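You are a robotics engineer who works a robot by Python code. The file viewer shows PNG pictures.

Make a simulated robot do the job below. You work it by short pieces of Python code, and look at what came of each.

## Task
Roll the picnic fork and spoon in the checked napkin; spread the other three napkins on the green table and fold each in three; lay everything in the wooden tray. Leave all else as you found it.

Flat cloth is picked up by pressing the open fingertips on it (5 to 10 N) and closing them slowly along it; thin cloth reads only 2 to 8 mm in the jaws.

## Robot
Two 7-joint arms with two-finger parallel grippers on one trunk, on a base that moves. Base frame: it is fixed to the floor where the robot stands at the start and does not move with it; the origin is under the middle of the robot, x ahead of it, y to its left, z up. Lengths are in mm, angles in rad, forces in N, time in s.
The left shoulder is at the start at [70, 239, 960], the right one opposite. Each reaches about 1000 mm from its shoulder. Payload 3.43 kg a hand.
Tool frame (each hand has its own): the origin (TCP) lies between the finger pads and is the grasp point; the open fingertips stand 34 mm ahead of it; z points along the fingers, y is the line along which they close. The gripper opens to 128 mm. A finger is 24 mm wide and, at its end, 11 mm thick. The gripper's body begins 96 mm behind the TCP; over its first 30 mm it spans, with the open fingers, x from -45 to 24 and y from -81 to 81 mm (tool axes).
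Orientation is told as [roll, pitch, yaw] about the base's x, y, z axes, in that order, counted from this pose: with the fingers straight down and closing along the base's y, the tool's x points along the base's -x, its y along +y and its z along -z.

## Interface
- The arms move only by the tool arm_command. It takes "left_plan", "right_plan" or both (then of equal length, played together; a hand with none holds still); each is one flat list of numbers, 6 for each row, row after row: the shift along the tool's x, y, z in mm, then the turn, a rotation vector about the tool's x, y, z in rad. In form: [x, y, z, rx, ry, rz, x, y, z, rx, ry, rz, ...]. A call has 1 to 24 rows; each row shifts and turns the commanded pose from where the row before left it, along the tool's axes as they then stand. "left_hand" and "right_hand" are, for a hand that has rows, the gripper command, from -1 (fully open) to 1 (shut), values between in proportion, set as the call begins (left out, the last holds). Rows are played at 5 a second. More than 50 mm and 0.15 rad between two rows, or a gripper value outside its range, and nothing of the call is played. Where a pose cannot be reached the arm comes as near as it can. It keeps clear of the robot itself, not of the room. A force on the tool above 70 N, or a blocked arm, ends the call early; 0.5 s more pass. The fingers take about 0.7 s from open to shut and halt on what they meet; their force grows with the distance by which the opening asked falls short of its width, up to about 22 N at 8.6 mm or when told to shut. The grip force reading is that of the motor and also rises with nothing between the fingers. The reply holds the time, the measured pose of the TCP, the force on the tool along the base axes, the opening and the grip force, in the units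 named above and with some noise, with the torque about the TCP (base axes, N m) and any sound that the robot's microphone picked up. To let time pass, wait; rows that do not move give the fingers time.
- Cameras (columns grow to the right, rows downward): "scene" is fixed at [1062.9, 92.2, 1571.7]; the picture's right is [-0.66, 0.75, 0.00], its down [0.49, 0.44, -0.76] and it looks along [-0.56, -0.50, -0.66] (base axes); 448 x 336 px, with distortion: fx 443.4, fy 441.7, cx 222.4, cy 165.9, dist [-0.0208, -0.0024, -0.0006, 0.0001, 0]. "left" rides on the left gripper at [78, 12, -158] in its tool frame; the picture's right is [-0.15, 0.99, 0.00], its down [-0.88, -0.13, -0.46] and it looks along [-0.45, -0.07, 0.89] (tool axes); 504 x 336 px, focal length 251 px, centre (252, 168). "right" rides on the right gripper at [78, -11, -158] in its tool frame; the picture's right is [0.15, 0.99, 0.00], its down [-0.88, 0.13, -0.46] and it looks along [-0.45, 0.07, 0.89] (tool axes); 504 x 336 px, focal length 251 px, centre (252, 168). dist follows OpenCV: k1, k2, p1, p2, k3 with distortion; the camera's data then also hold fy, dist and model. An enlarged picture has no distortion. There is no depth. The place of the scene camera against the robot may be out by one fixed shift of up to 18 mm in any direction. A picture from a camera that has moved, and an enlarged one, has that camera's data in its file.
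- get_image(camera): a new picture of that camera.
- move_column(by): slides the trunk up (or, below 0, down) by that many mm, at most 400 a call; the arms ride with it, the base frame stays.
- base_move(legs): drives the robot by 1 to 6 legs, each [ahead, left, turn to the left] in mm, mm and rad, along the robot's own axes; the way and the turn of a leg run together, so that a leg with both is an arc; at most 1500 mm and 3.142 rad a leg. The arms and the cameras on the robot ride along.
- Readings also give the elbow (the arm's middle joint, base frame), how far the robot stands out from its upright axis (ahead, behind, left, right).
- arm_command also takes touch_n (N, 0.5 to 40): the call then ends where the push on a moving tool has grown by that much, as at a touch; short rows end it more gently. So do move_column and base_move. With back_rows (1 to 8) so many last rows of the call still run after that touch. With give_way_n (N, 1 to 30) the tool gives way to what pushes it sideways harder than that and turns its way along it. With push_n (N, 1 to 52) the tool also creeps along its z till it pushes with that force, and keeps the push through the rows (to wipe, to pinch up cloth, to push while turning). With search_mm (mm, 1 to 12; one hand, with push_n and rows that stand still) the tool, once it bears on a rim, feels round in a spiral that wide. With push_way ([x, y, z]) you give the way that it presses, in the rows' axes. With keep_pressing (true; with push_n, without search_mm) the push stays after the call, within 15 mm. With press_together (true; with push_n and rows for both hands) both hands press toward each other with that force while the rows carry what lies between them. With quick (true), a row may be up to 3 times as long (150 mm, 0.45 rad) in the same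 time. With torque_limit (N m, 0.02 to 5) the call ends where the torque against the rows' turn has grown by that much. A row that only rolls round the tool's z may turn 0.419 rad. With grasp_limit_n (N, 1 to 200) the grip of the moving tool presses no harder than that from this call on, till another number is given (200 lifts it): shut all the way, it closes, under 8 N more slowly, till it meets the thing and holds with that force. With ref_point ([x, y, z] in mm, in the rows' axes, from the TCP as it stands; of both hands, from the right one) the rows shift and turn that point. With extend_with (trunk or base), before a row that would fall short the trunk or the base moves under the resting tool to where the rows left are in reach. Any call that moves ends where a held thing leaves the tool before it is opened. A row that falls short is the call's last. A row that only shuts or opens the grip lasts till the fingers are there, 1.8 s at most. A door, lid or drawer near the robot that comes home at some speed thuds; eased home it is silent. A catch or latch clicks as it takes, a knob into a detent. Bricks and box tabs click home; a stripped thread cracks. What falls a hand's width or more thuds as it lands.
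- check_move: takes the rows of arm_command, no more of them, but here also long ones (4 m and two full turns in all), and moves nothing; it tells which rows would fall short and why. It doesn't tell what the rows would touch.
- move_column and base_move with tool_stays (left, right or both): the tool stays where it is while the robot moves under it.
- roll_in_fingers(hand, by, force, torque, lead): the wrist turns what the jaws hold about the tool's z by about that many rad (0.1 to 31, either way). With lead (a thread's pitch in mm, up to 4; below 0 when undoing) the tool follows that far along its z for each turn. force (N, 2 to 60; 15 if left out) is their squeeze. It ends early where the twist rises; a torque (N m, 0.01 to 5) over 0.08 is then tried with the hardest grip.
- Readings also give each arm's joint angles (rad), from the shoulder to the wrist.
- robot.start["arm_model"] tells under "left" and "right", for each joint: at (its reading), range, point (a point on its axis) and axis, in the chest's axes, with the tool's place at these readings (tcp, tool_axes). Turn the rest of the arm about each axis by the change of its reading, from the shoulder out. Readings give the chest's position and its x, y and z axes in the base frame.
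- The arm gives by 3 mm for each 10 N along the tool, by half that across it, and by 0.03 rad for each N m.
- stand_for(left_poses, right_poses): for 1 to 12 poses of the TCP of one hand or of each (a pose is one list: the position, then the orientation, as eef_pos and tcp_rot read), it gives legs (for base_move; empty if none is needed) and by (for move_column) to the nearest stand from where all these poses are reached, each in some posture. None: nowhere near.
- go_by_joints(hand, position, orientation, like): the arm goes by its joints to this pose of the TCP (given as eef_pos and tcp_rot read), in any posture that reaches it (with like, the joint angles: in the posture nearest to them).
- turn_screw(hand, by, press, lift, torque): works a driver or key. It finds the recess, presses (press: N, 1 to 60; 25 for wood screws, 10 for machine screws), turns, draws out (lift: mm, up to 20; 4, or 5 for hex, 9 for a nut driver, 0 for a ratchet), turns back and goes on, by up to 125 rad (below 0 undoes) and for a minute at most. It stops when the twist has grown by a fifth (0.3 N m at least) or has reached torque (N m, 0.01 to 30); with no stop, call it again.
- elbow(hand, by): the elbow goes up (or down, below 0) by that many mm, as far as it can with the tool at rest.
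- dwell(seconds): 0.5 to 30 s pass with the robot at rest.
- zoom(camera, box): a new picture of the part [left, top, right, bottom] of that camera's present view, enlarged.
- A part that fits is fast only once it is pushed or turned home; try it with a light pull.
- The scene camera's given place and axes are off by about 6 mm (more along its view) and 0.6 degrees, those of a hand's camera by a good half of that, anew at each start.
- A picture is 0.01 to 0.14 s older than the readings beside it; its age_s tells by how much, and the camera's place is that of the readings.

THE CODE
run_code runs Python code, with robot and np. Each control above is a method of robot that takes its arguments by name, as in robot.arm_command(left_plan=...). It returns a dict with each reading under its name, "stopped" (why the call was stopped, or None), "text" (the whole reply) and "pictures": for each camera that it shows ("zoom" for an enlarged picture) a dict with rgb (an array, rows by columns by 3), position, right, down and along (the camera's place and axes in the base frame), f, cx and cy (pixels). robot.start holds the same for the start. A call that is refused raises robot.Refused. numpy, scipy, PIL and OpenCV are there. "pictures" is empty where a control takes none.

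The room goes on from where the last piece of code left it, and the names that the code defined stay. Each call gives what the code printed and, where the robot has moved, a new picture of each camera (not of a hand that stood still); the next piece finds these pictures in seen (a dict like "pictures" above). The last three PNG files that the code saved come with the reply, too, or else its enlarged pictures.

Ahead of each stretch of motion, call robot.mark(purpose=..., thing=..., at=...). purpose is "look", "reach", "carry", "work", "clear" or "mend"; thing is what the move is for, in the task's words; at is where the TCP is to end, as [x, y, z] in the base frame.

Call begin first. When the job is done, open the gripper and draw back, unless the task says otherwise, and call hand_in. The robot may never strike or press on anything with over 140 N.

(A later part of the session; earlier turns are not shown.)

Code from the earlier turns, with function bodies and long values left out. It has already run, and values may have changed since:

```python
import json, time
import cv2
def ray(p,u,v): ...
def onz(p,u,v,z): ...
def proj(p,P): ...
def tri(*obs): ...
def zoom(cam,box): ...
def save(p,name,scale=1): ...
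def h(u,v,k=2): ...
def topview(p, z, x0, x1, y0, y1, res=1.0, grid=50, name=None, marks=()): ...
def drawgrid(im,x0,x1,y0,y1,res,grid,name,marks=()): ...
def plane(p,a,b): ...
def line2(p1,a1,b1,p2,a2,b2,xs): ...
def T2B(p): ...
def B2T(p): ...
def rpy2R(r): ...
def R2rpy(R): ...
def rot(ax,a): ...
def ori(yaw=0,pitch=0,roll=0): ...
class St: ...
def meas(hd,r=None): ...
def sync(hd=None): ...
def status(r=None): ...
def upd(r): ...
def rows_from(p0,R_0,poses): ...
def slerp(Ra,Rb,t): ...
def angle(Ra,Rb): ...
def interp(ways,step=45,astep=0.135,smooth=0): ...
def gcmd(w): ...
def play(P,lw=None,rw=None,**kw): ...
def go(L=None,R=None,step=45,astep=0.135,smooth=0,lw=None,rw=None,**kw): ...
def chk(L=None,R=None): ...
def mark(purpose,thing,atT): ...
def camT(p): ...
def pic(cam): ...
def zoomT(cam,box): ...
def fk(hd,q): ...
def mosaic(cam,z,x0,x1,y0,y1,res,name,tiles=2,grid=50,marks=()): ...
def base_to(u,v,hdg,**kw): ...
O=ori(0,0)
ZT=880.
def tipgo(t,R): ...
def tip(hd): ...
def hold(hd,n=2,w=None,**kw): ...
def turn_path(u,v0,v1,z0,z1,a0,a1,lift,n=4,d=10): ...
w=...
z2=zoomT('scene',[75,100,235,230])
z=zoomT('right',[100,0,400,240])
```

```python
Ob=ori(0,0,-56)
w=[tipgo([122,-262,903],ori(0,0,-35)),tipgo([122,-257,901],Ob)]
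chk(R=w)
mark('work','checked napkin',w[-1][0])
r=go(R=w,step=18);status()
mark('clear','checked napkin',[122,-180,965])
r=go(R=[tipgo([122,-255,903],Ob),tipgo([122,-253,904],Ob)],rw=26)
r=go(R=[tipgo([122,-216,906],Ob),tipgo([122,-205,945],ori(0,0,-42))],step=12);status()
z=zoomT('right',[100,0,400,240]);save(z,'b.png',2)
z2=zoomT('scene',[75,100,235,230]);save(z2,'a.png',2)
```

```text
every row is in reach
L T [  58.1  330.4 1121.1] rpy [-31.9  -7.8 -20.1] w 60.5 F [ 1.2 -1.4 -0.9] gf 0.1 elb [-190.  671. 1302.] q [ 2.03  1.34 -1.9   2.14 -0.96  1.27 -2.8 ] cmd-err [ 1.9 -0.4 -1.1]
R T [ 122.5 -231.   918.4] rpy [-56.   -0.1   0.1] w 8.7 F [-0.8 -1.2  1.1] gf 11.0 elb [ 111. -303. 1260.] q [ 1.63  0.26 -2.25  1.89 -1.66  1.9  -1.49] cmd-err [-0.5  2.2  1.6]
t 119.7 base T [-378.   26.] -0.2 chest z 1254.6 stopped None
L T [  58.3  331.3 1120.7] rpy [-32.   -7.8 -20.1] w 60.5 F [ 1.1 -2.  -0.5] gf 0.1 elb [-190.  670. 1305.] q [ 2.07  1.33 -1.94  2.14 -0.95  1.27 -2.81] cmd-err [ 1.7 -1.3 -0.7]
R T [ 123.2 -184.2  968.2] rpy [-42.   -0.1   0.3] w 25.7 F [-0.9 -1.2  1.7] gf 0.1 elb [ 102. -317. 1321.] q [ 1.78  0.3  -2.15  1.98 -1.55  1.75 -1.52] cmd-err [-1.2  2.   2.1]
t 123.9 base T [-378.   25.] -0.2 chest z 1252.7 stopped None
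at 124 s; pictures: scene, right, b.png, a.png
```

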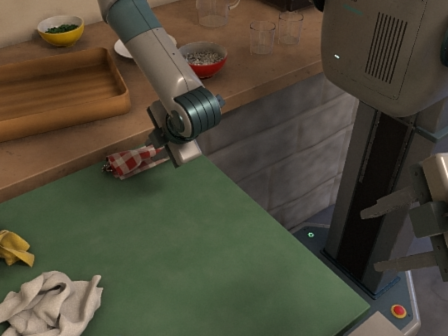

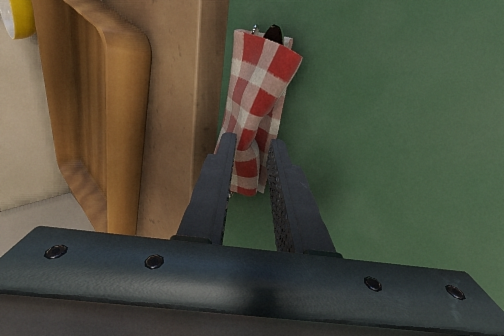

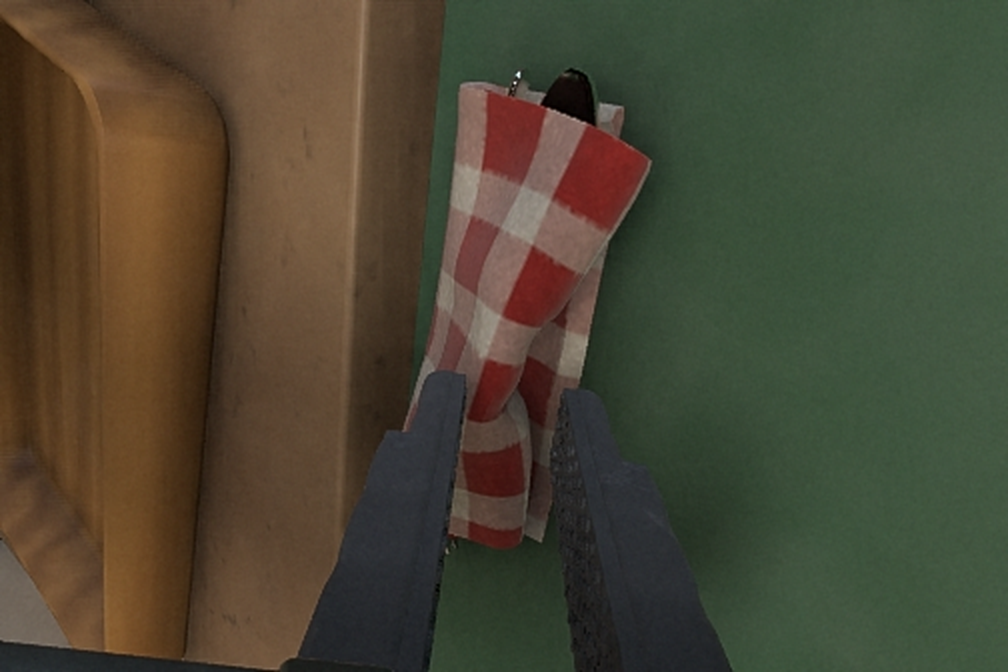

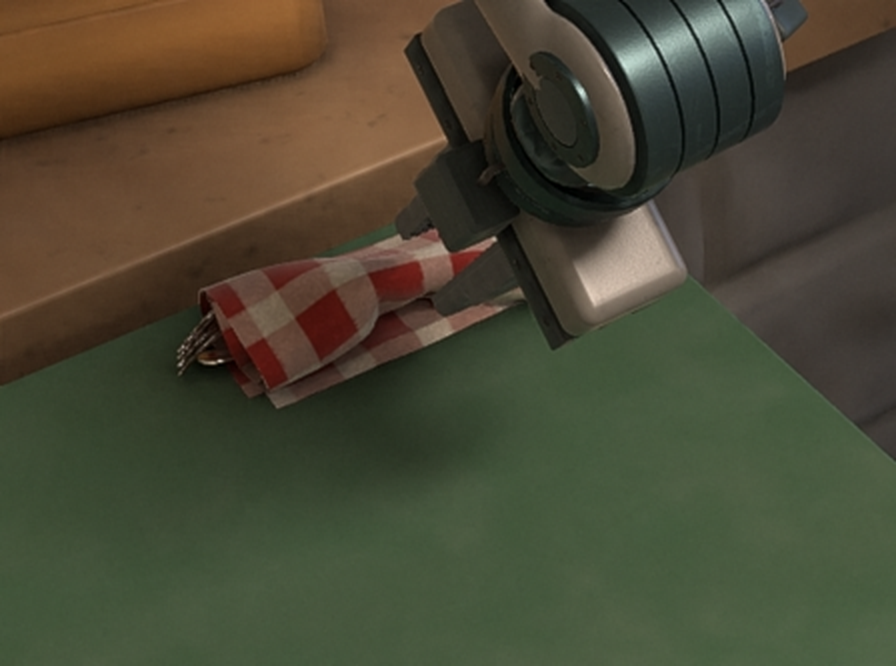

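```python
mark('reach','blue napkin',[370,215,1040])
r=go(L=[([220,290,1100],ori(-8,-12,-15)),([370,215,1040],ori(0,-15,0))],R=[([100,-170,1040],ori(0,-8,-15)),([90,-160,1100],ori(0,-15,5))],lw=128,rw=70,smooth=1);status()
z=zoomT('left',[120,0,390,200]);save(z,'a.png',2);ZB1=z
z2=zoomT('scene',[85,110,205,200]);save(z2,'b.png',2)
M=mosaic('left',ZT+10,300,600,60,330,0.35,'c.png',grid=25)
```

```text
L T [ 368.3  214.2 1041.4] rpy [ -0.1 -14.9   0.1] w 127.8 F [ 0.7 -0.4 -1. ] gf 0.1 elb [  66.  439. 1367.] q [ 1.89  0.49 -2.09  1.47 -1.46  1.09 -2.2 ] cmd-err [ 1.7  0.8 -1.4]
R T [  90.8 -164.5 1097.9] rpy [  4.9 -15.1   0.2] w 69.5 F [-0.9 -0.1 -0.1] gf 0.0 elb [ -22. -516. 1371.] q [ 1.96  0.84 -1.81  2.42 -1.62  1.33 -1.57] cmd-err [-0.8  4.5  2.1]
t 126.6 base T [-378.   25.] -0.2 chest z 1259.4 stopped None
at 127 s; pictures: scene, right, left, a.png, b.png, c.png
```

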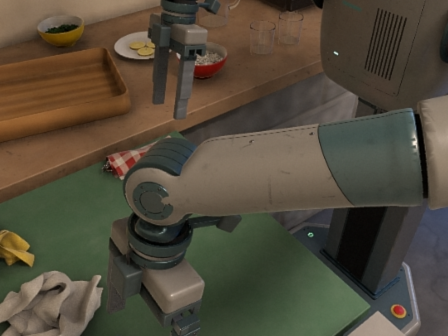

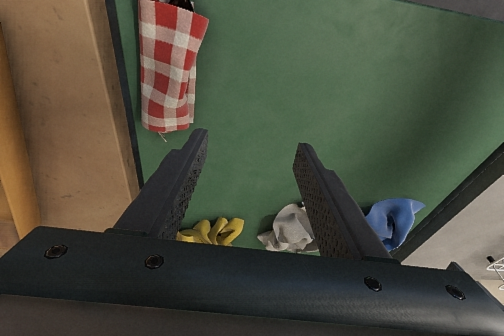

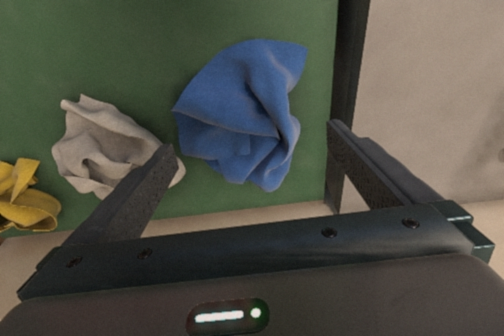

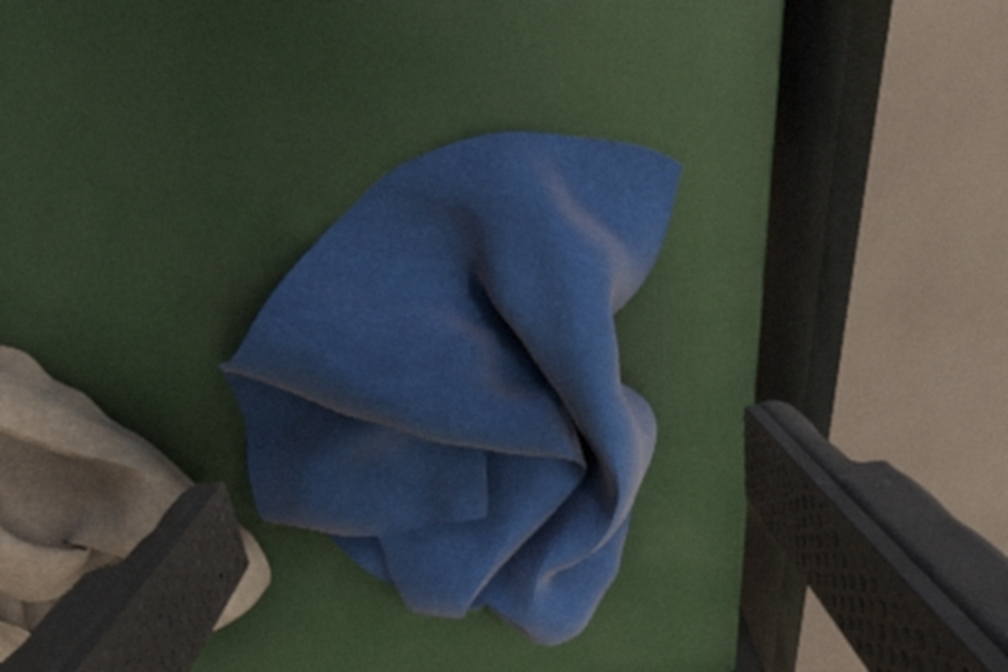

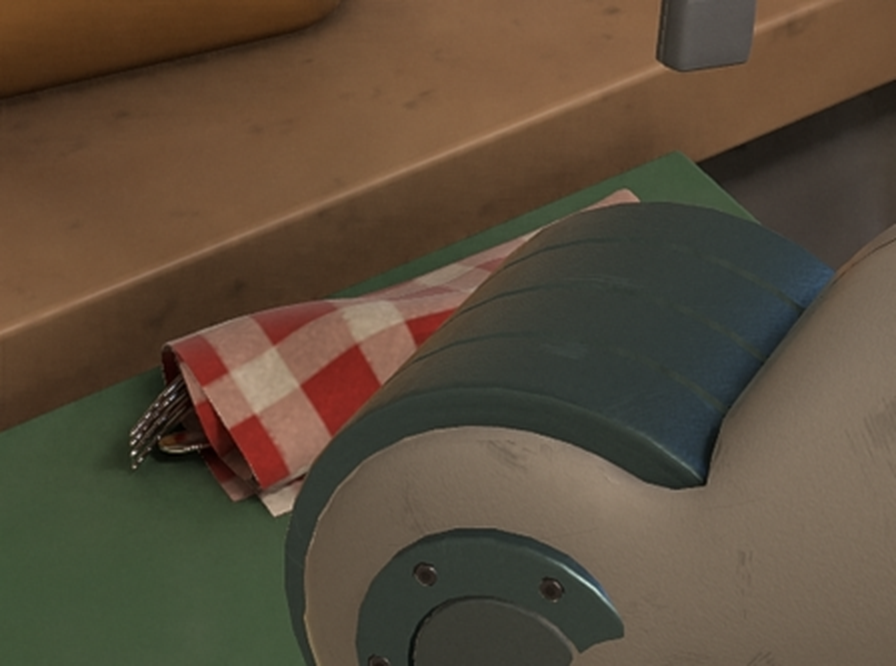

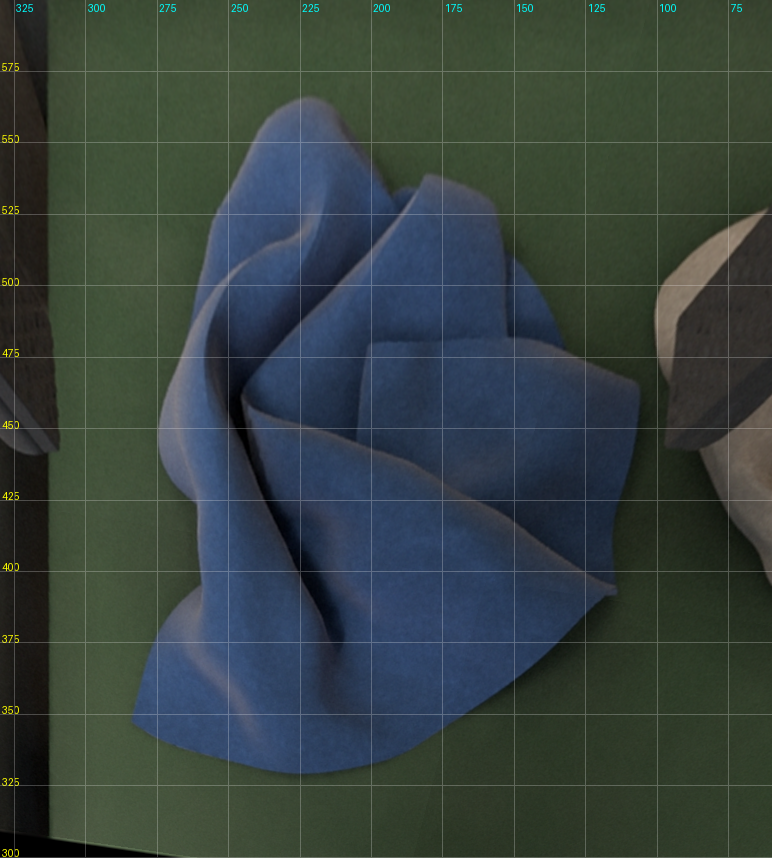

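```python
print(onz(ZB1,*h(681,163),881))
Oa=ori(23,0,-1)
c=np.array([350,284.])+13*np.array([np.cos(np.radians(-67)),np.sin(np.radians(-67))])
mark('reach','blue napkin',[c[0],c[1],914])
r=go(L=[tipgo([c[0],c[1]-5,930],ori(20,-3,0)),tipgo([*c,900],Oa),tipgo([*c,882],Oa)],lw=40,smooth=1,step=[40,18,8])
z=zoomT('left',[170,70,340,190]);save(z,'a.png',2);status()
```

```text
[349.96852968 285.62277069 881.        ]
L T [353.4 272.8 917. ] rpy [-1.1 -0.1 23.1] w 62.9 F [ 0.4 -0.2 -0.3] gf 0.1 elb [  80.  440. 1285.] q [ 1.68  0.5  -2.11  1.23 -1.29  1.13 -2.09] cmd-err [ 1.4 -0.3 -1. ]
R T [  90.2 -162.8 1098. ] rpy [  4.9 -15.1   0.3] w 69.5 F [-0.3 -0.3  0. ] gf 0.1 elb [ -21. -515. 1371.] q [ 1.96  0.84 -1.8   2.42 -1.62  1.33 -1.57] cmd-err [-0.2  2.8  2. ]
t 129.4 base T [-378.   26.] -0.2 chest z 1259.2 stopped None
at 130 s; pictures: scene, left, a.png
```

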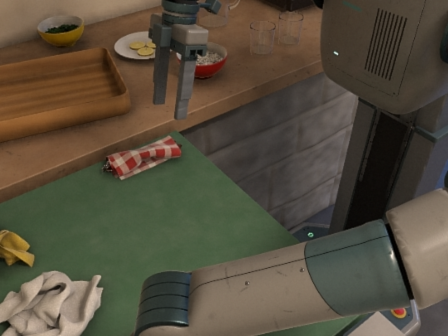

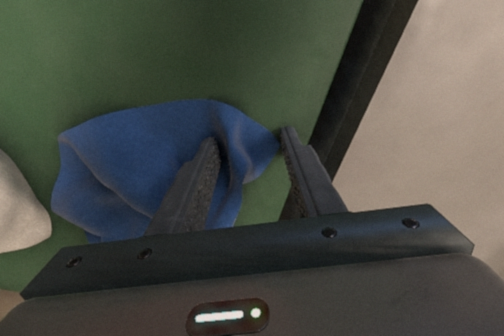

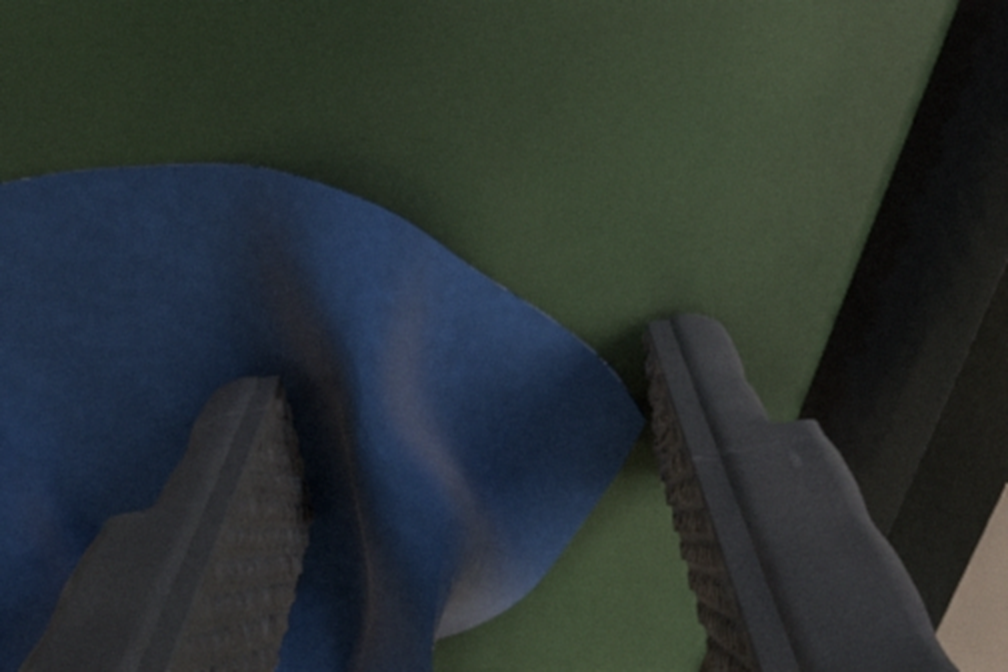

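```python
r=upd(robot.get_image(camera='left'));print(r.get('left_width'),r.get('time_s'))
z=zoomT('left',[170,70,340,190]);save(z,'a.png',2)
```

```text
None None
at 130 s; pictures: a.png
```

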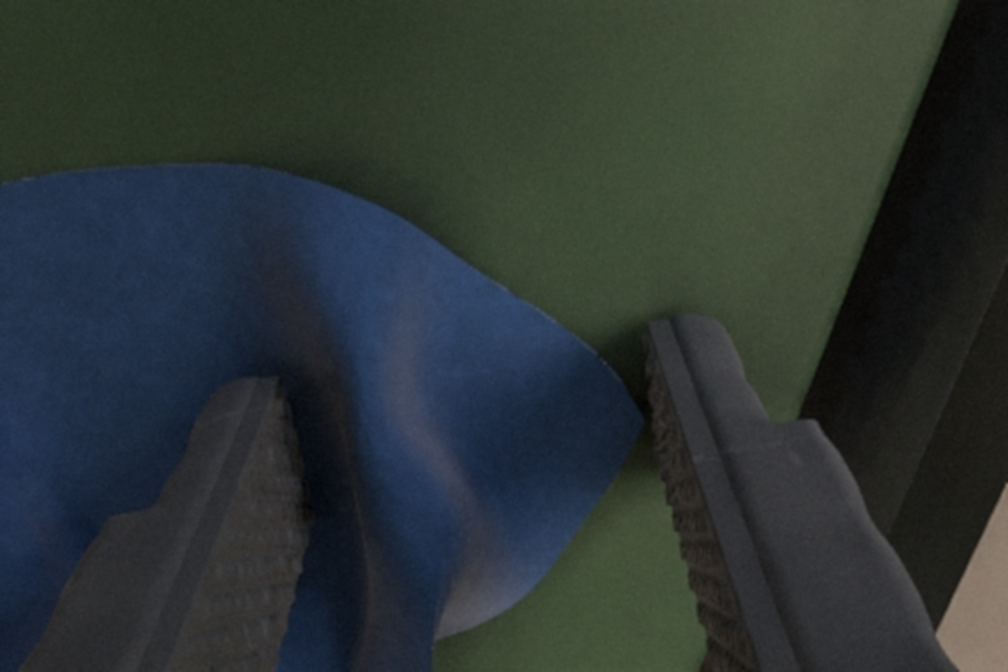

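```python
A=onz(z,*h(645,422),883);print(A)
dg=np.array([np.cos(np.radians(-67)),np.sin(np.radians(-67))])
c=A[:2]+11*dg;print(c)
mark('mend','blue napkin',[c[0],c[1],914])
t=tip('left')
r=go(L=[tipgo([t[0],t[1]+3,903],Oa)],step=10,grasp_limit_n=200)
r=go(L=[tipgo([*c,903],Oa),tipgo([*c,900],Oa)],lw=38,step=10);status()
z=zoomT('left',[170,70,340,190]);save(z,'a.png',2)
```

```text
[347.25742287 294.45194061 883.        ]
[351.55546529 284.32638722]
L T [349.8 285.1 935.4] rpy [-1.   0.2 23.1] w 38.0 F [ 1.1 -0.3 -0.6] gf 0.0 elb [  73.  451. 1298.] q [ 1.71  0.52 -2.12  1.25 -1.28  1.15 -2.1 ] cmd-err [ 1.6 -0.2 -1.4]
R T [  90.2 -162.6 1098. ] rpy [  4.9 -15.1   0.3] w 69.5 F [-0.6 -0.2  0.3] gf 0.0 elb [ -21. -515. 1371.] q [ 1.96  0.84 -1.8   2.42 -1.62  1.33 -1.57] cmd-err [-0.2  2.6  2. ]
t 131.9 base T [-378.   26.] -0.2 chest z 1259.3 stopped None
at 132 s; pictures: scene, left, a.png
```

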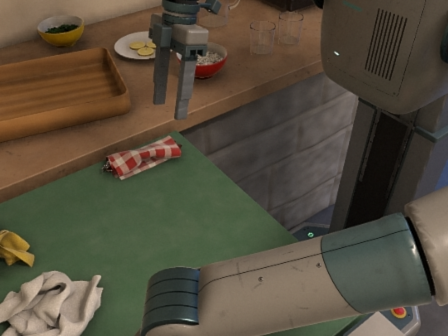

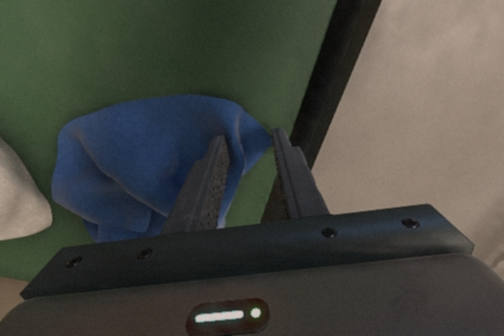

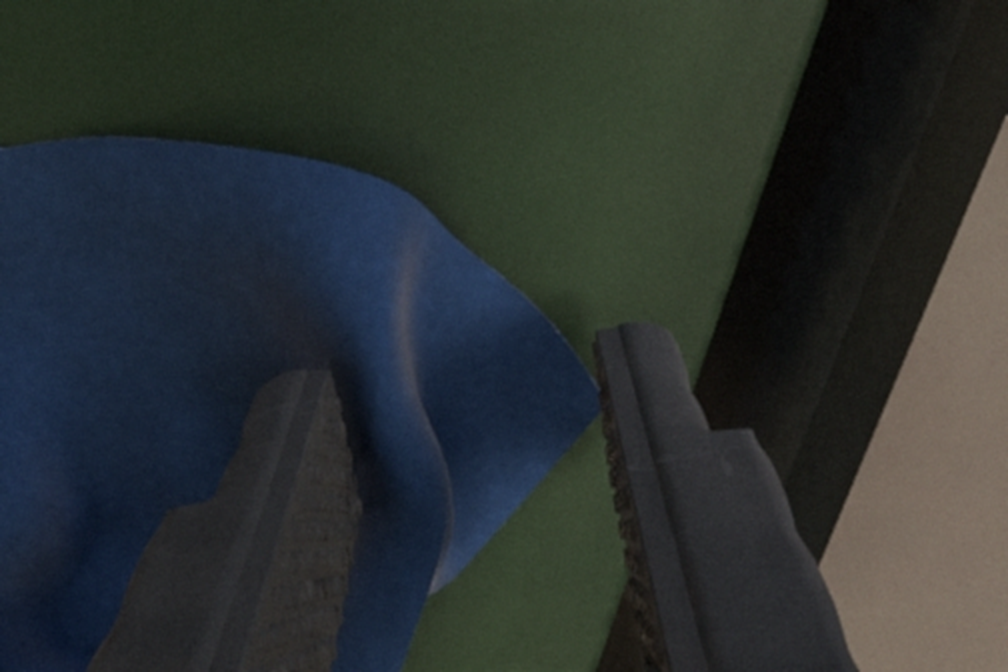

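```python
A=onz(z,*h(604,400),882);print(A, 'edge',onz(z,*h(720,300),880),onz(z,*h(825,0),880))
t=tip('left');print(t,(A[:2]-t[:2])@(-dg))
print('ridge',onz(z,*h(425,420),905))
```

```text
[349.08016294 303.36737324 882.        ] edge [329.11448679 316.38974694 880.        ] [283.61391433 316.46675514 880.        ]
[349.86228696 284.46572852 901.40518484] 17.704655894369978
ridge [350.63775016 275.45206822 905.        ]
at 132 s; pictures: none, as the robot has not moved
```

```python
c=A[:2]+12*dg+np.array([1.5,0])
mark('mend','blue napkin',[c[0],c[1],914])
r=go(L=[tipgo([351,283,922],Oa),tipgo([*c,922],Oa),tipgo([*c,882],Oa)],step=[12,10,9])
r=hold('left',4,push_n=6);status()
z=zoomT('left',[170,70,340,190]);save(z,'a.png',2)
```

```text
L T [353.8 292.7 915.2] rpy [-1.2  0.  23. ] w 37.8 F [-0.8  0.7  7.4] gf 0.0 elb [  74.  451. 1281.] q [ 1.67  0.52 -2.1   1.21 -1.29  1.14 -2.13] cmd-err [0. 0. 0.]
R T [  89.7 -163.  1098.2] rpy [  4.9 -15.1   0.3] w 69.5 F [-0.3 -0.2  0. ] gf 0.1 elb [ -21. -515. 1371.] q [ 1.96  0.84 -1.81  2.42 -1.62  1.33 -1.57] cmd-err [0.3 3.  1.8]
t 135.1 base T [-378.   25.] -0.2 chest z 1259.4 stopped None
at 135 s; pictures: scene, left, a.png
```

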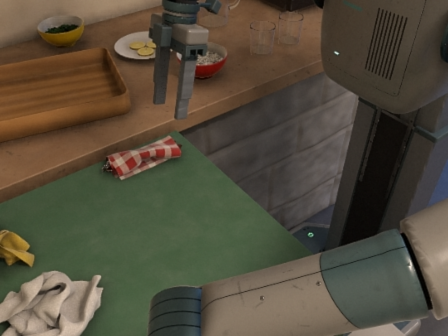

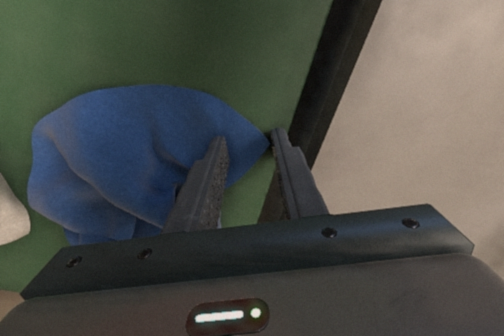

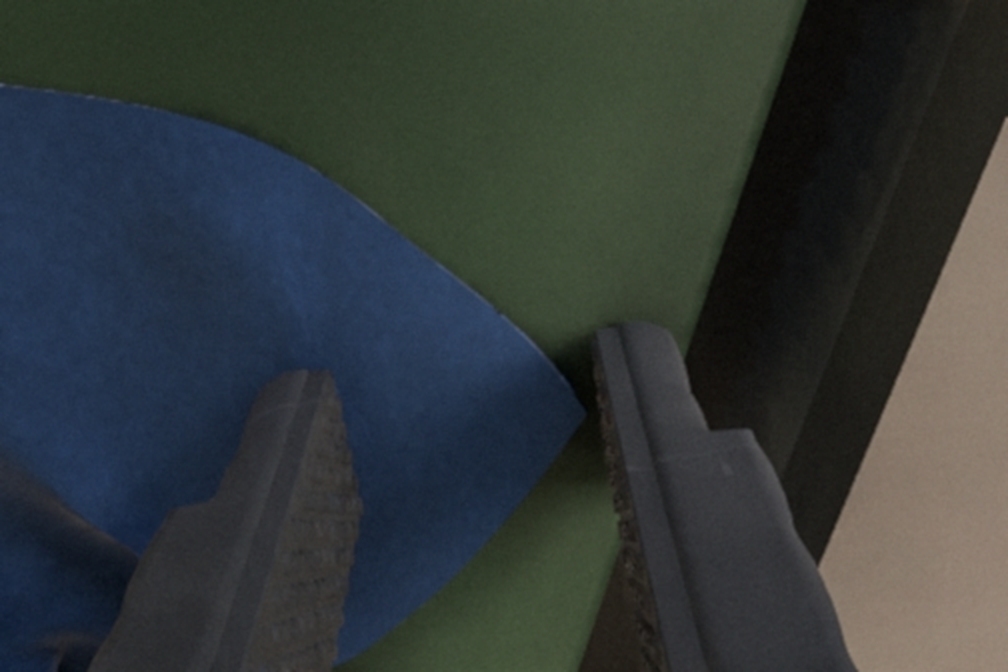

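```python
r=hold('left',7,w=0,push_n=6,grasp_limit_n=20);status()
z=zoomT('left',[170,70,340,190]);save(z,'a.png',2)
for zt in (1300,1370):
    chk(L=[tipgo([340,270,1000],ori(25,0,0)),tipgo([250,200,1200],ori(55,15,0)),tipgo([60,110,zt],ori(90,35,0))])
chk(R=[tipgo([60,-120,1060],ori(-50,40,0)),tipgo([60,-30,1050],ori(-90,85,0)),tipgo([60,30,1050],ori(-90,85,0))])
```

```text
L T [353.8 291.5 915.6] rpy [-1.5 -0.1 23. ] w 2.3 F [ 1.1 -1.6  6.1] gf 22.4 elb [  74.  452. 1282.] q [ 1.67  0.53 -2.1   1.22 -1.3   1.13 -2.13] cmd-err [0. 0. 0.]
R T [  90.  -163.2 1098.1] rpy [  4.9 -15.1   0.2] w 69.5 F [-0.3 -0.1  0. ] gf 0.1 elb [ -21. -515. 1371.] q [ 1.96  0.84 -1.81  2.42 -1.62  1.33 -1.57] cmd-err [-0.   3.2  1.9]
t 137.1 base T [-378.   26.] -0.2 chest z 1259.3 stopped None
every row is in reach
every row is in reach
every row is in reach
at 137 s; pictures: scene, left, a.png
```

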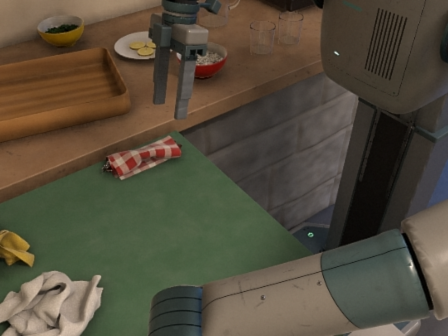

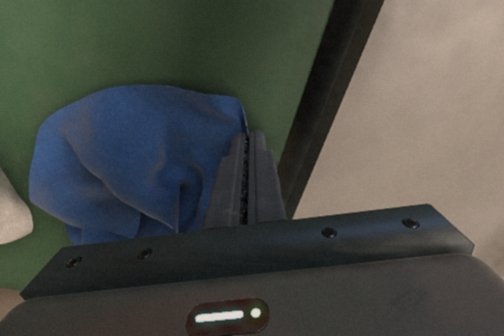

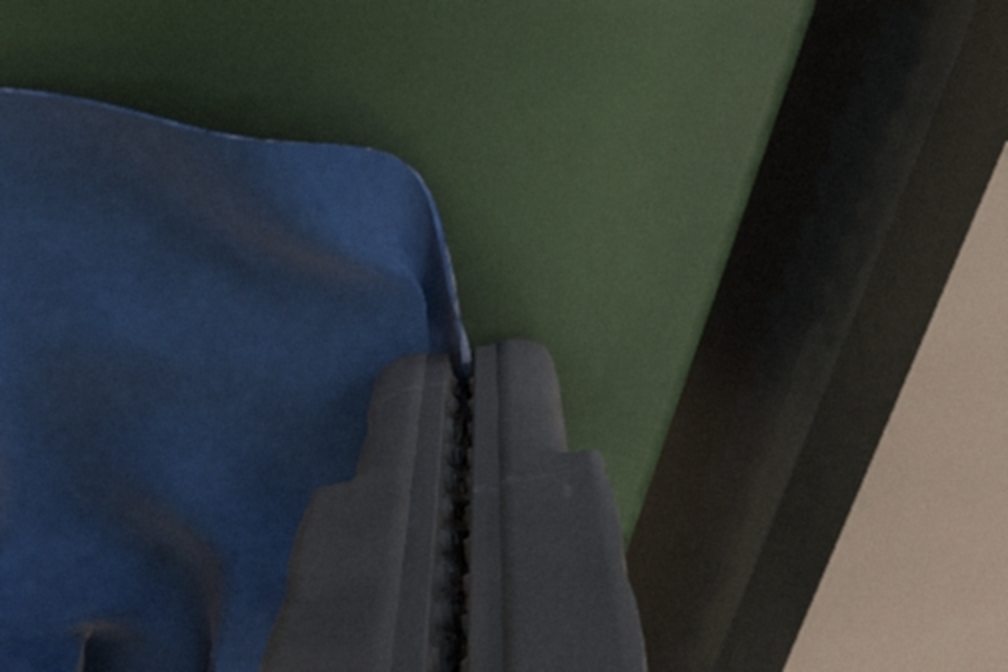

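```python
mark('work','blue napkin',[70,130,1398])
Lw=[tipgo([345,275,960],ori(25,0,0)),tipgo([300,230,1200],ori(45,10,0)),tipgo([180,160,1350],ori(70,22,0)),tipgo([70,110,1370],ori(90,30,0))]
Rw=[([88,-165,1100],ori(-8,-8,4)),tipgo([75,-150,1075],ori(-40,20,0)),tipgo([65,-135,1075],ori(-70,50,0)),tipgo([60,-120,1080],ori(-90,72,0))]
r=go(L=Lw,R=Rw,step=[25,45,40,30],smooth=1);status()
z2=zoomT('scene',[180,0,448,300]);save(z2,'a.png',2)
z=pic('right');save(z,'b.png',2)
```

```text
L T [  71.   123.8 1396.8] rpy [ 0.4 29.5 90.1] w 2.3 F [ 0.5 -1.9 -1.2] gf 21.8 elb [-115.  518. 1542.] q [ 2.57  0.72 -1.94  1.87 -0.52  1.24 -0.54] cmd-err [-1.   3.2  2.6]
R T [  59.9 -154.7 1088.9] rpy [  1.2  72.  -88.8] w 69.5 F [ 0.7  0.8 -0.4] gf 0.1 elb [-167. -622. 1234.] q [ 1.42  1.3  -1.7   2.21 -0.47  0.63 -1.48] cmd-err [0.1 2.4 1.6]
t 142.8 base T [-378.   26.] -0.2 chest z 1259.4 stopped None
at 145 s; pictures: scene, right, left, a.png, b.png
```

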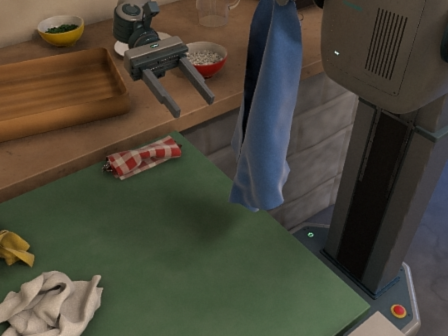

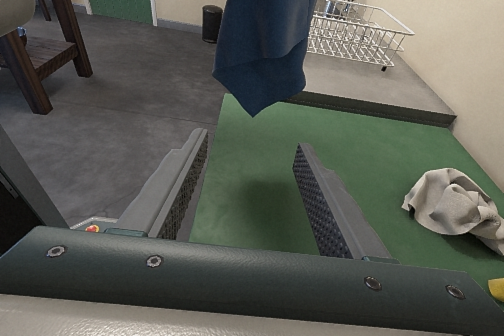

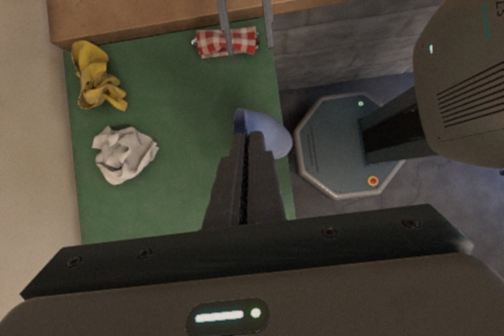

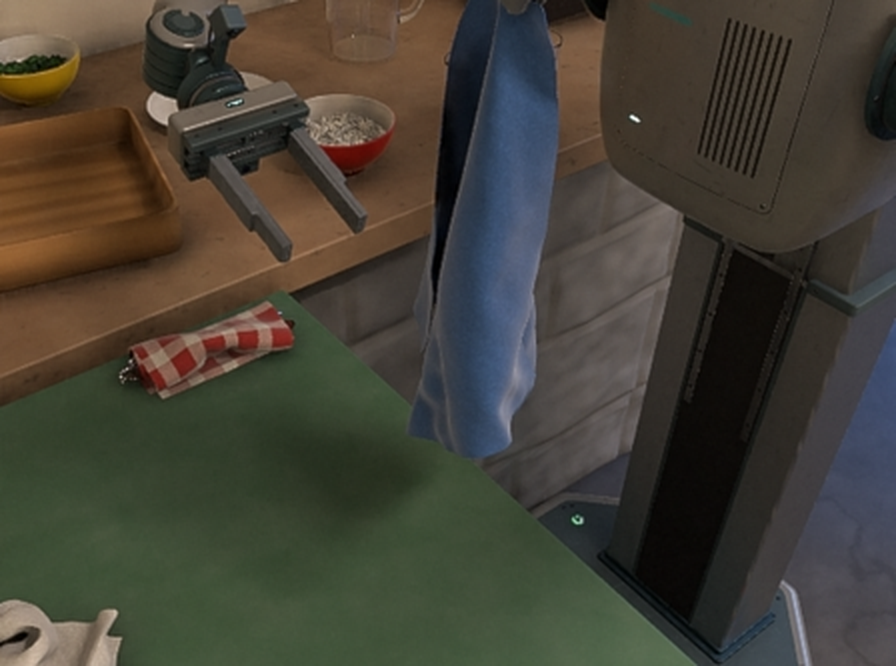

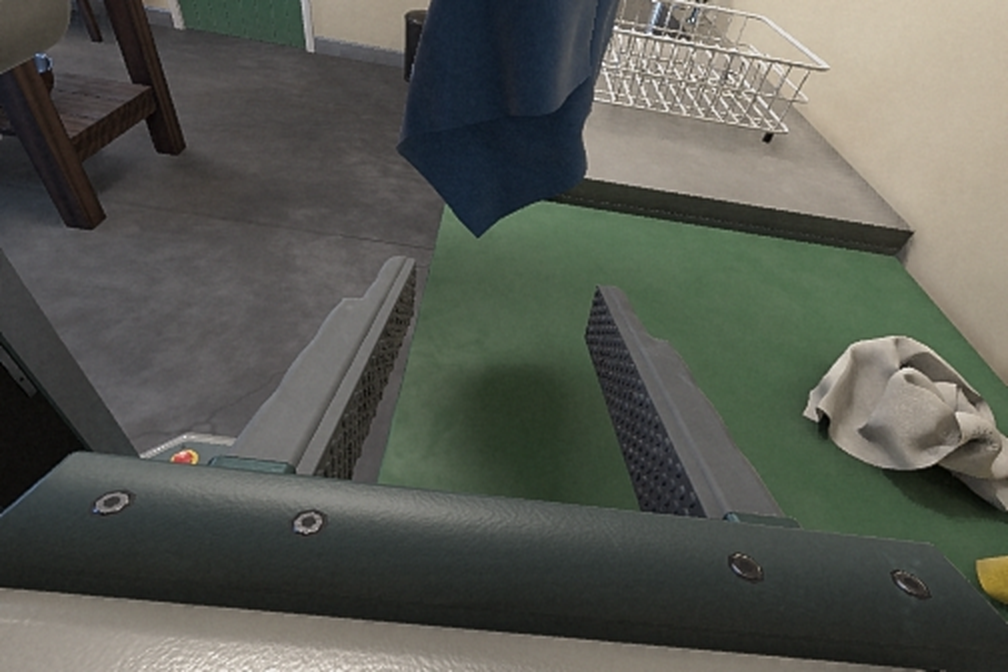

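```python
za=zoomT('scene',[205,110,325,220]);save(za,'a.png',2)
zb=zoomT('right',[180,0,360,125]);save(zb,'b.png',2)
zc=zoomT('scene',[205,0,345,120]);save(zc,'c.png',2)
```

```text
at 148 s; pictures: a.png, b.png, c.png
```

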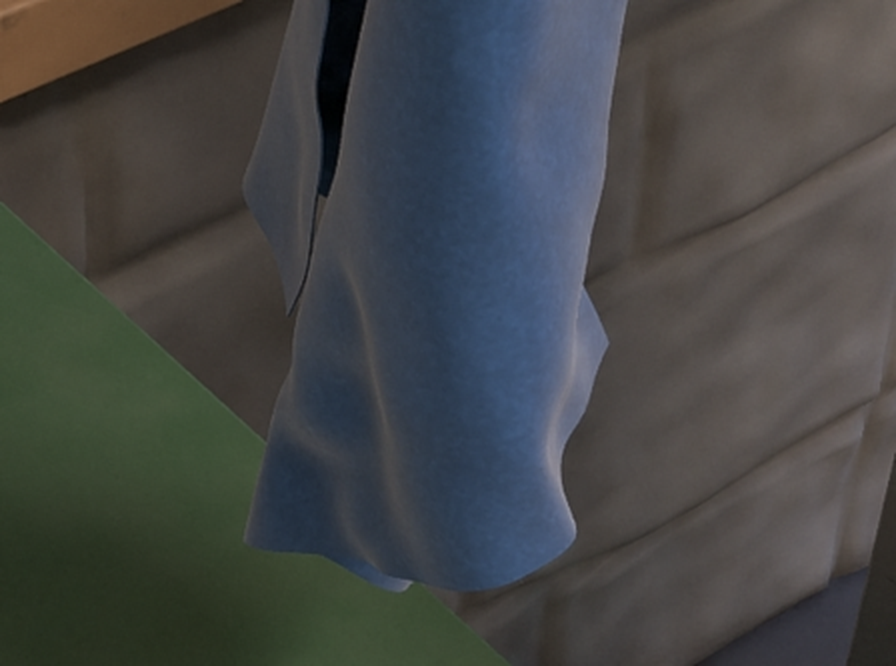

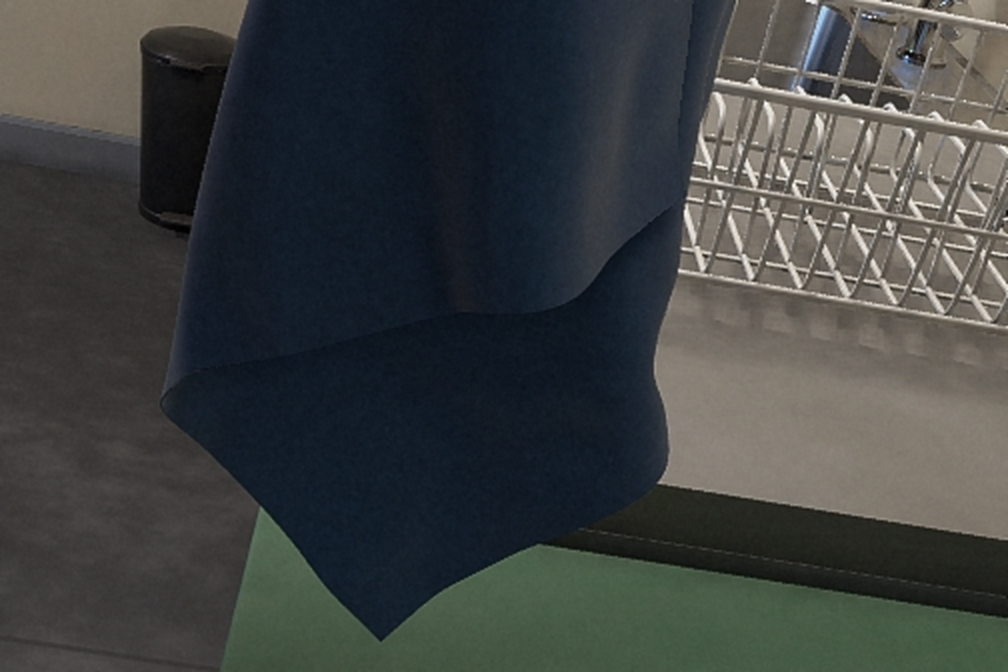

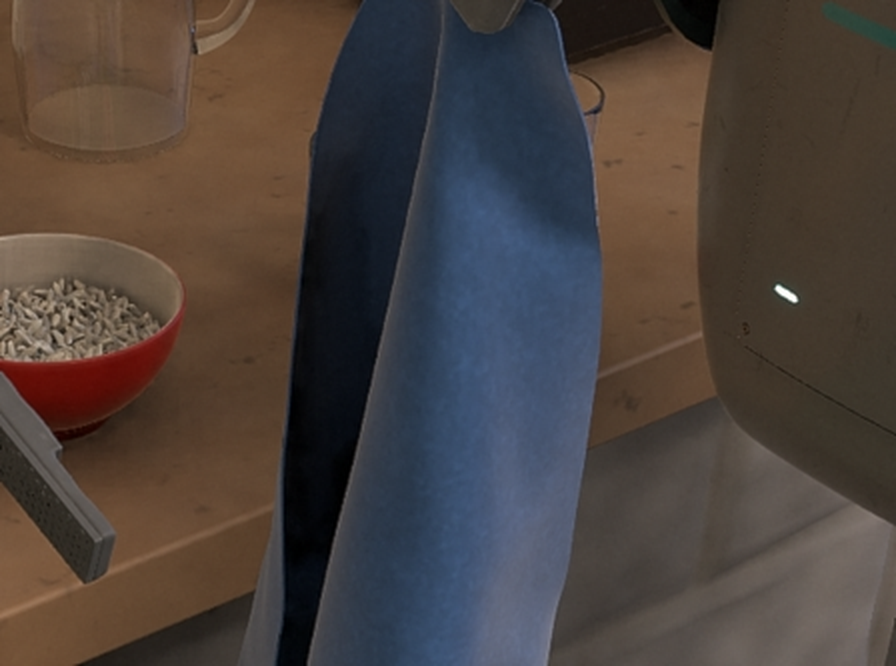

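```python
print('B',tri((za,*h(290,318)),(zb,*h(676,204))))
print('C',tri((za,*h(405,590)),(zb,*h(381,641))))
print('C?',tri((za,*h(245,543)),(zb,*h(381,641))))
print('D?',tri((za,*h(245,543)),(zb,*h(667,470))),tri((za,*h(245,543)),(zb,*h(683,215))))
print('foldR',tri((za,*h(608,345)),(zb,*h(161,403))))
print('bulge',tri((za,*h(244,185)),(zb,*h(575,300))),tri((za,*h(330,195)),(zb,*h(460,313))))
print('edge AB',tri((za,*h(329,0)),(zb,*h(692,0))))
print(tip('left'))
zl=zoomT('left',[215,95,315,175]);save(zl,'a.png',2)
```

```text
B (array([ 114.2697973 ,   87.31926523, 1105.37843555]), [0.6818890942199411, 0.681889094219977])
C (array([ 59.62397415,  83.91154549, 964.54309513]), [1.2387396587475152, 1.2387396587472854])
C? (array([ 75.59112281,  48.69354966, 978.73241653]), [19.847504845471917, 19.847504845472])
D? (array([ 132.34766588,   91.81740566, 1033.81591753]), [1.237250329511304, 1.2372503295112556]) (array([ 141.80286626,  130.44770325, 1082.93052482]), [17.157730656869404, 17.157730656869496])
foldR (array([ -13.15923847,   87.31754355, 1030.91043661]), [0.34072800074390264, 0.34072800074388676])
bulge (array([  86.26329719,   28.26592751, 1100.26349045]), [1.7202306464053547, 1.720230646405323]) (array([  61.59320306,   37.02943588, 1090.30036157]), [2.2217943522250447, 2.2217943522249435])
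edge AB (array([  86.52208056,   46.91883086, 1163.641757  ]), [15.638572205039631, 15.638572205039791])
[  70.83826636  107.06249102 1367.21077239]
at 148 s; pictures: a.png
```

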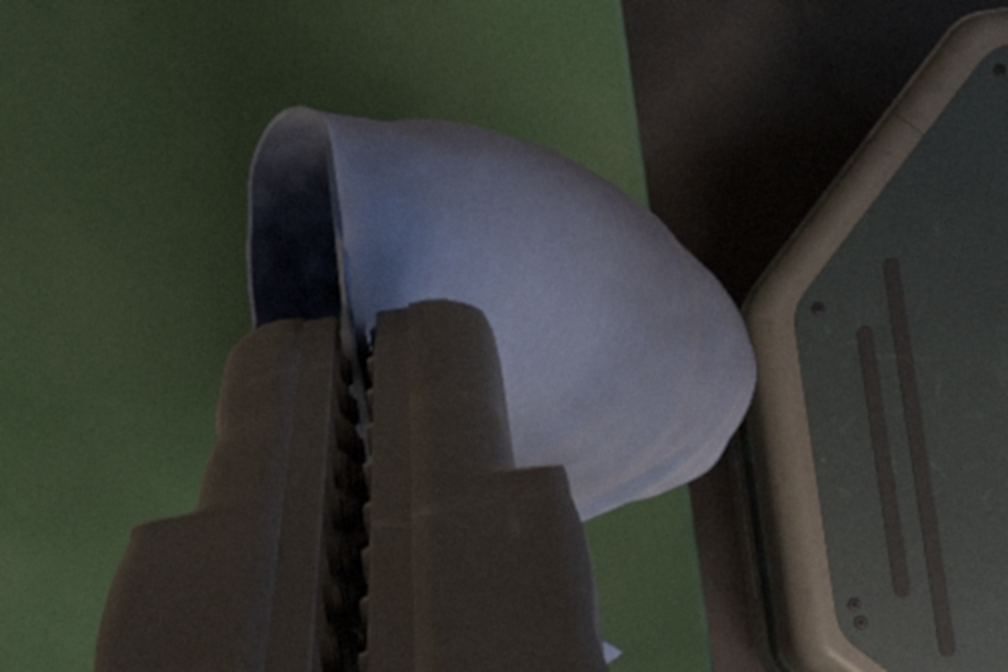

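```python
def enh(p,g=0.5,clahe=True):
    a=p['rgb'] if isinstance(p,dict) else p
    a=(255*(a/255.)**g).astype(np.uint8)
    if clahe:
        l=cv2.cvtColor(a,cv2.COLOR_RGB2LAB);l[...,0]=cv2.createCLAHE(3.0,(4,4)).apply(l[...,0]);a=cv2.cvtColor(l,cv2.COLOR_LAB2RGB)
    return a
def avgzoom(cam,box,n=4):
    ps=[zoomT(cam,box) for _ in range(n)];p=ps[-1];p['rgb']=np.mean([q['rgb'] for q in ps],0).astype(np.uint8);return p
zb2=avgzoom('right',[230,10,330,110]);save(enh(zb2),'a.png',2)
za2=avgzoom('scene',[218,135,288,215]);save(enh(za2,0.7),'b.png',2)
print(zb2['rgb'].shape,za2['rgb'].shape)
```

```text
(336, 504, 3) (333, 448, 3)
at 148 s; pictures: a.png, b.png
```

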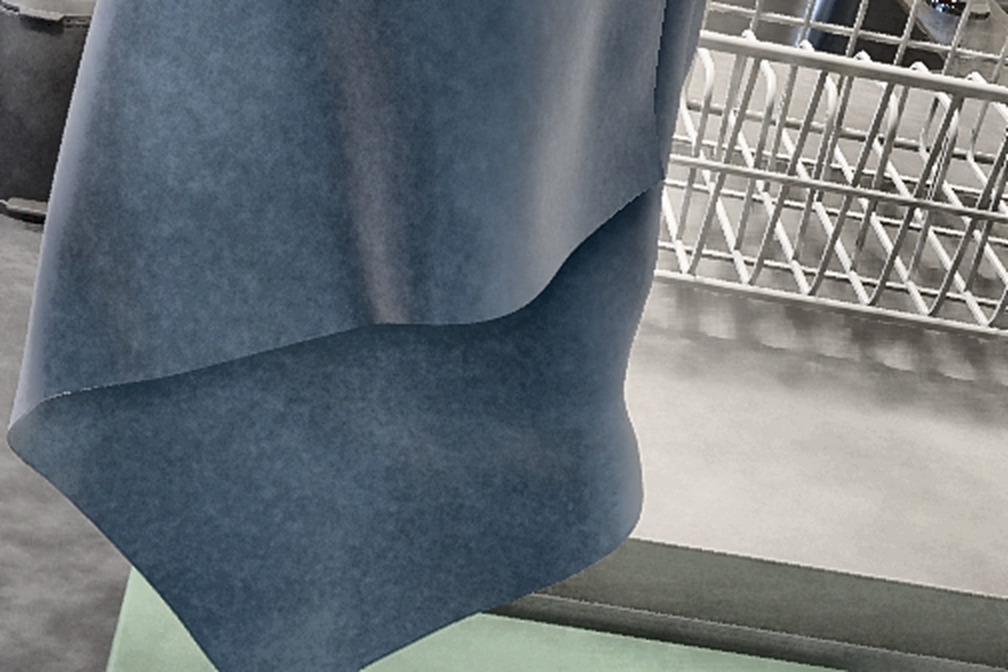

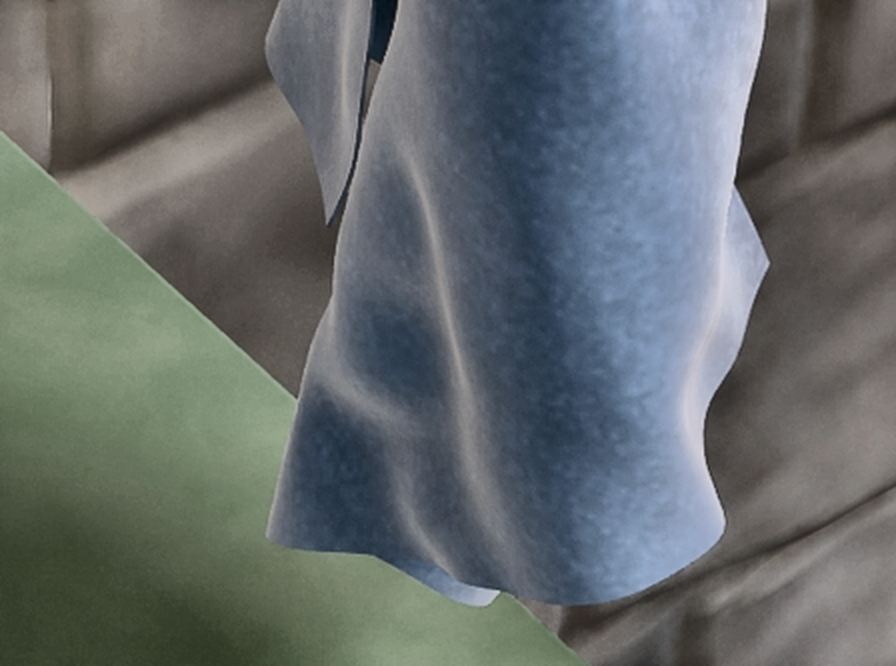

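```python
o,d=ray(za2,*h(268,540))
for zz in (1000,1020,1040,1060,1080,1100,1120):
    P=o+d*(zz-o[2])/d[2];print(P.round(),(proj(zb2,P)[0]*2).round())
o,d=ray(za2,*h(725,525))
for zz in (1000,1020,1040,1060,1080):
    P=o+d*(zz-o[2])/d[2];print(' b',P.round(),(proj(zb2,P)[0]*2).round())
for yaw in (130,170,210,250):
    pass
chk(L=[tipgo([120,90,1360],ori(150,10,0)),tipgo([170,80,1340],ori(210,0,0)),tipgo([200,80,1330],ori(250,-15,0))])
chk(L=[tipgo([80,100,1350],ori(40,10,0)),tipgo([90,90,1330],ori(-20,0,0))])
chk(L=[tipgo([80,100,1350],ori(40,10,0)),tipgo([90,90,1330],ori(-20,0,0)),tipgo([90,90,1330],ori(-65,-10,0))])
```

```text
[ 111.   66. 1000.] [516. 687.]
[ 123.   81. 1020.] [584. 586.]
[ 135.   97. 1040.] [652. 483.]
[ 147.  113. 1060.] [721. 380.]
[ 159.  128. 1080.] [791. 275.]
[ 171.  144. 1100.] [861. 169.]
[ 183.  160. 1120.] [932.  62.]
 b [  27.  121. 1000.] [187. 519.]
 b [  42.  135. 1020.] [259. 430.]
 b [  57.  149. 1040.] [332. 340.]
 b [  72.  162. 1060.] [405. 248.]
 b [  87.  176. 1080.] [480. 154.]
every row is in reach
every row is in reach
every row is in reach
at 148 s; pictures: scene
```

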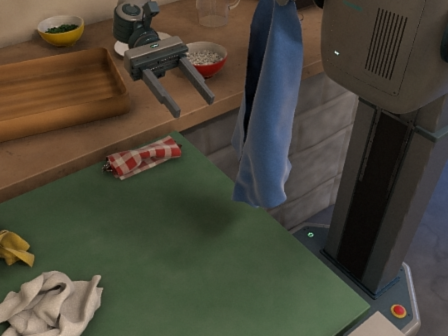

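```python
Lw=[tipgo([90,120,1375],ori(34,30,0))]
chk(L=Lw)
mark('work','blue napkin',Lw[0][0])
Rw=[tipgo([105,-70,1050],ori(-90,88,0))]
r=go(L=Lw,R=Rw,astep=0.1,rw=56,grasp_limit_n=200);status()
time.sleep(2)
za=avgzoom('scene',[190,100,330,230],2);save(enh(za,0.7),'a.png',2)
zb=avgzoom('right',[150,20,360,200],2);save(enh(zb),'b.png',2)
```

```text
every row is in reach
L T [ 107.   126.7 1400.2] rpy [ 0.8 29.8 34.3] w 2.3 F [ 0.5 -0.2 -1.1] gf 22.1 elb [  -4.  440. 1503.] q [ 2.26  0.51 -1.72  1.44 -0.46  1.81 -1.44] cmd-err [-3.   2.8  4.2]
R T [ 106.6 -105.6 1049.4] rpy [  2.1  87.9 -87.8] w 55.6 F [0.9 0.1 0.3] gf 0.1 elb [-112. -584. 1153.] q [ 1.06  1.1  -1.49  2.   -0.11  0.66 -1.93] cmd-err [-1.6  1.6  1.8]
t 151.1 base T [-378.   26.] -0.2 chest z 1259.7 stopped None
at 153 s; pictures: scene, right, left, a.png, b.png
```

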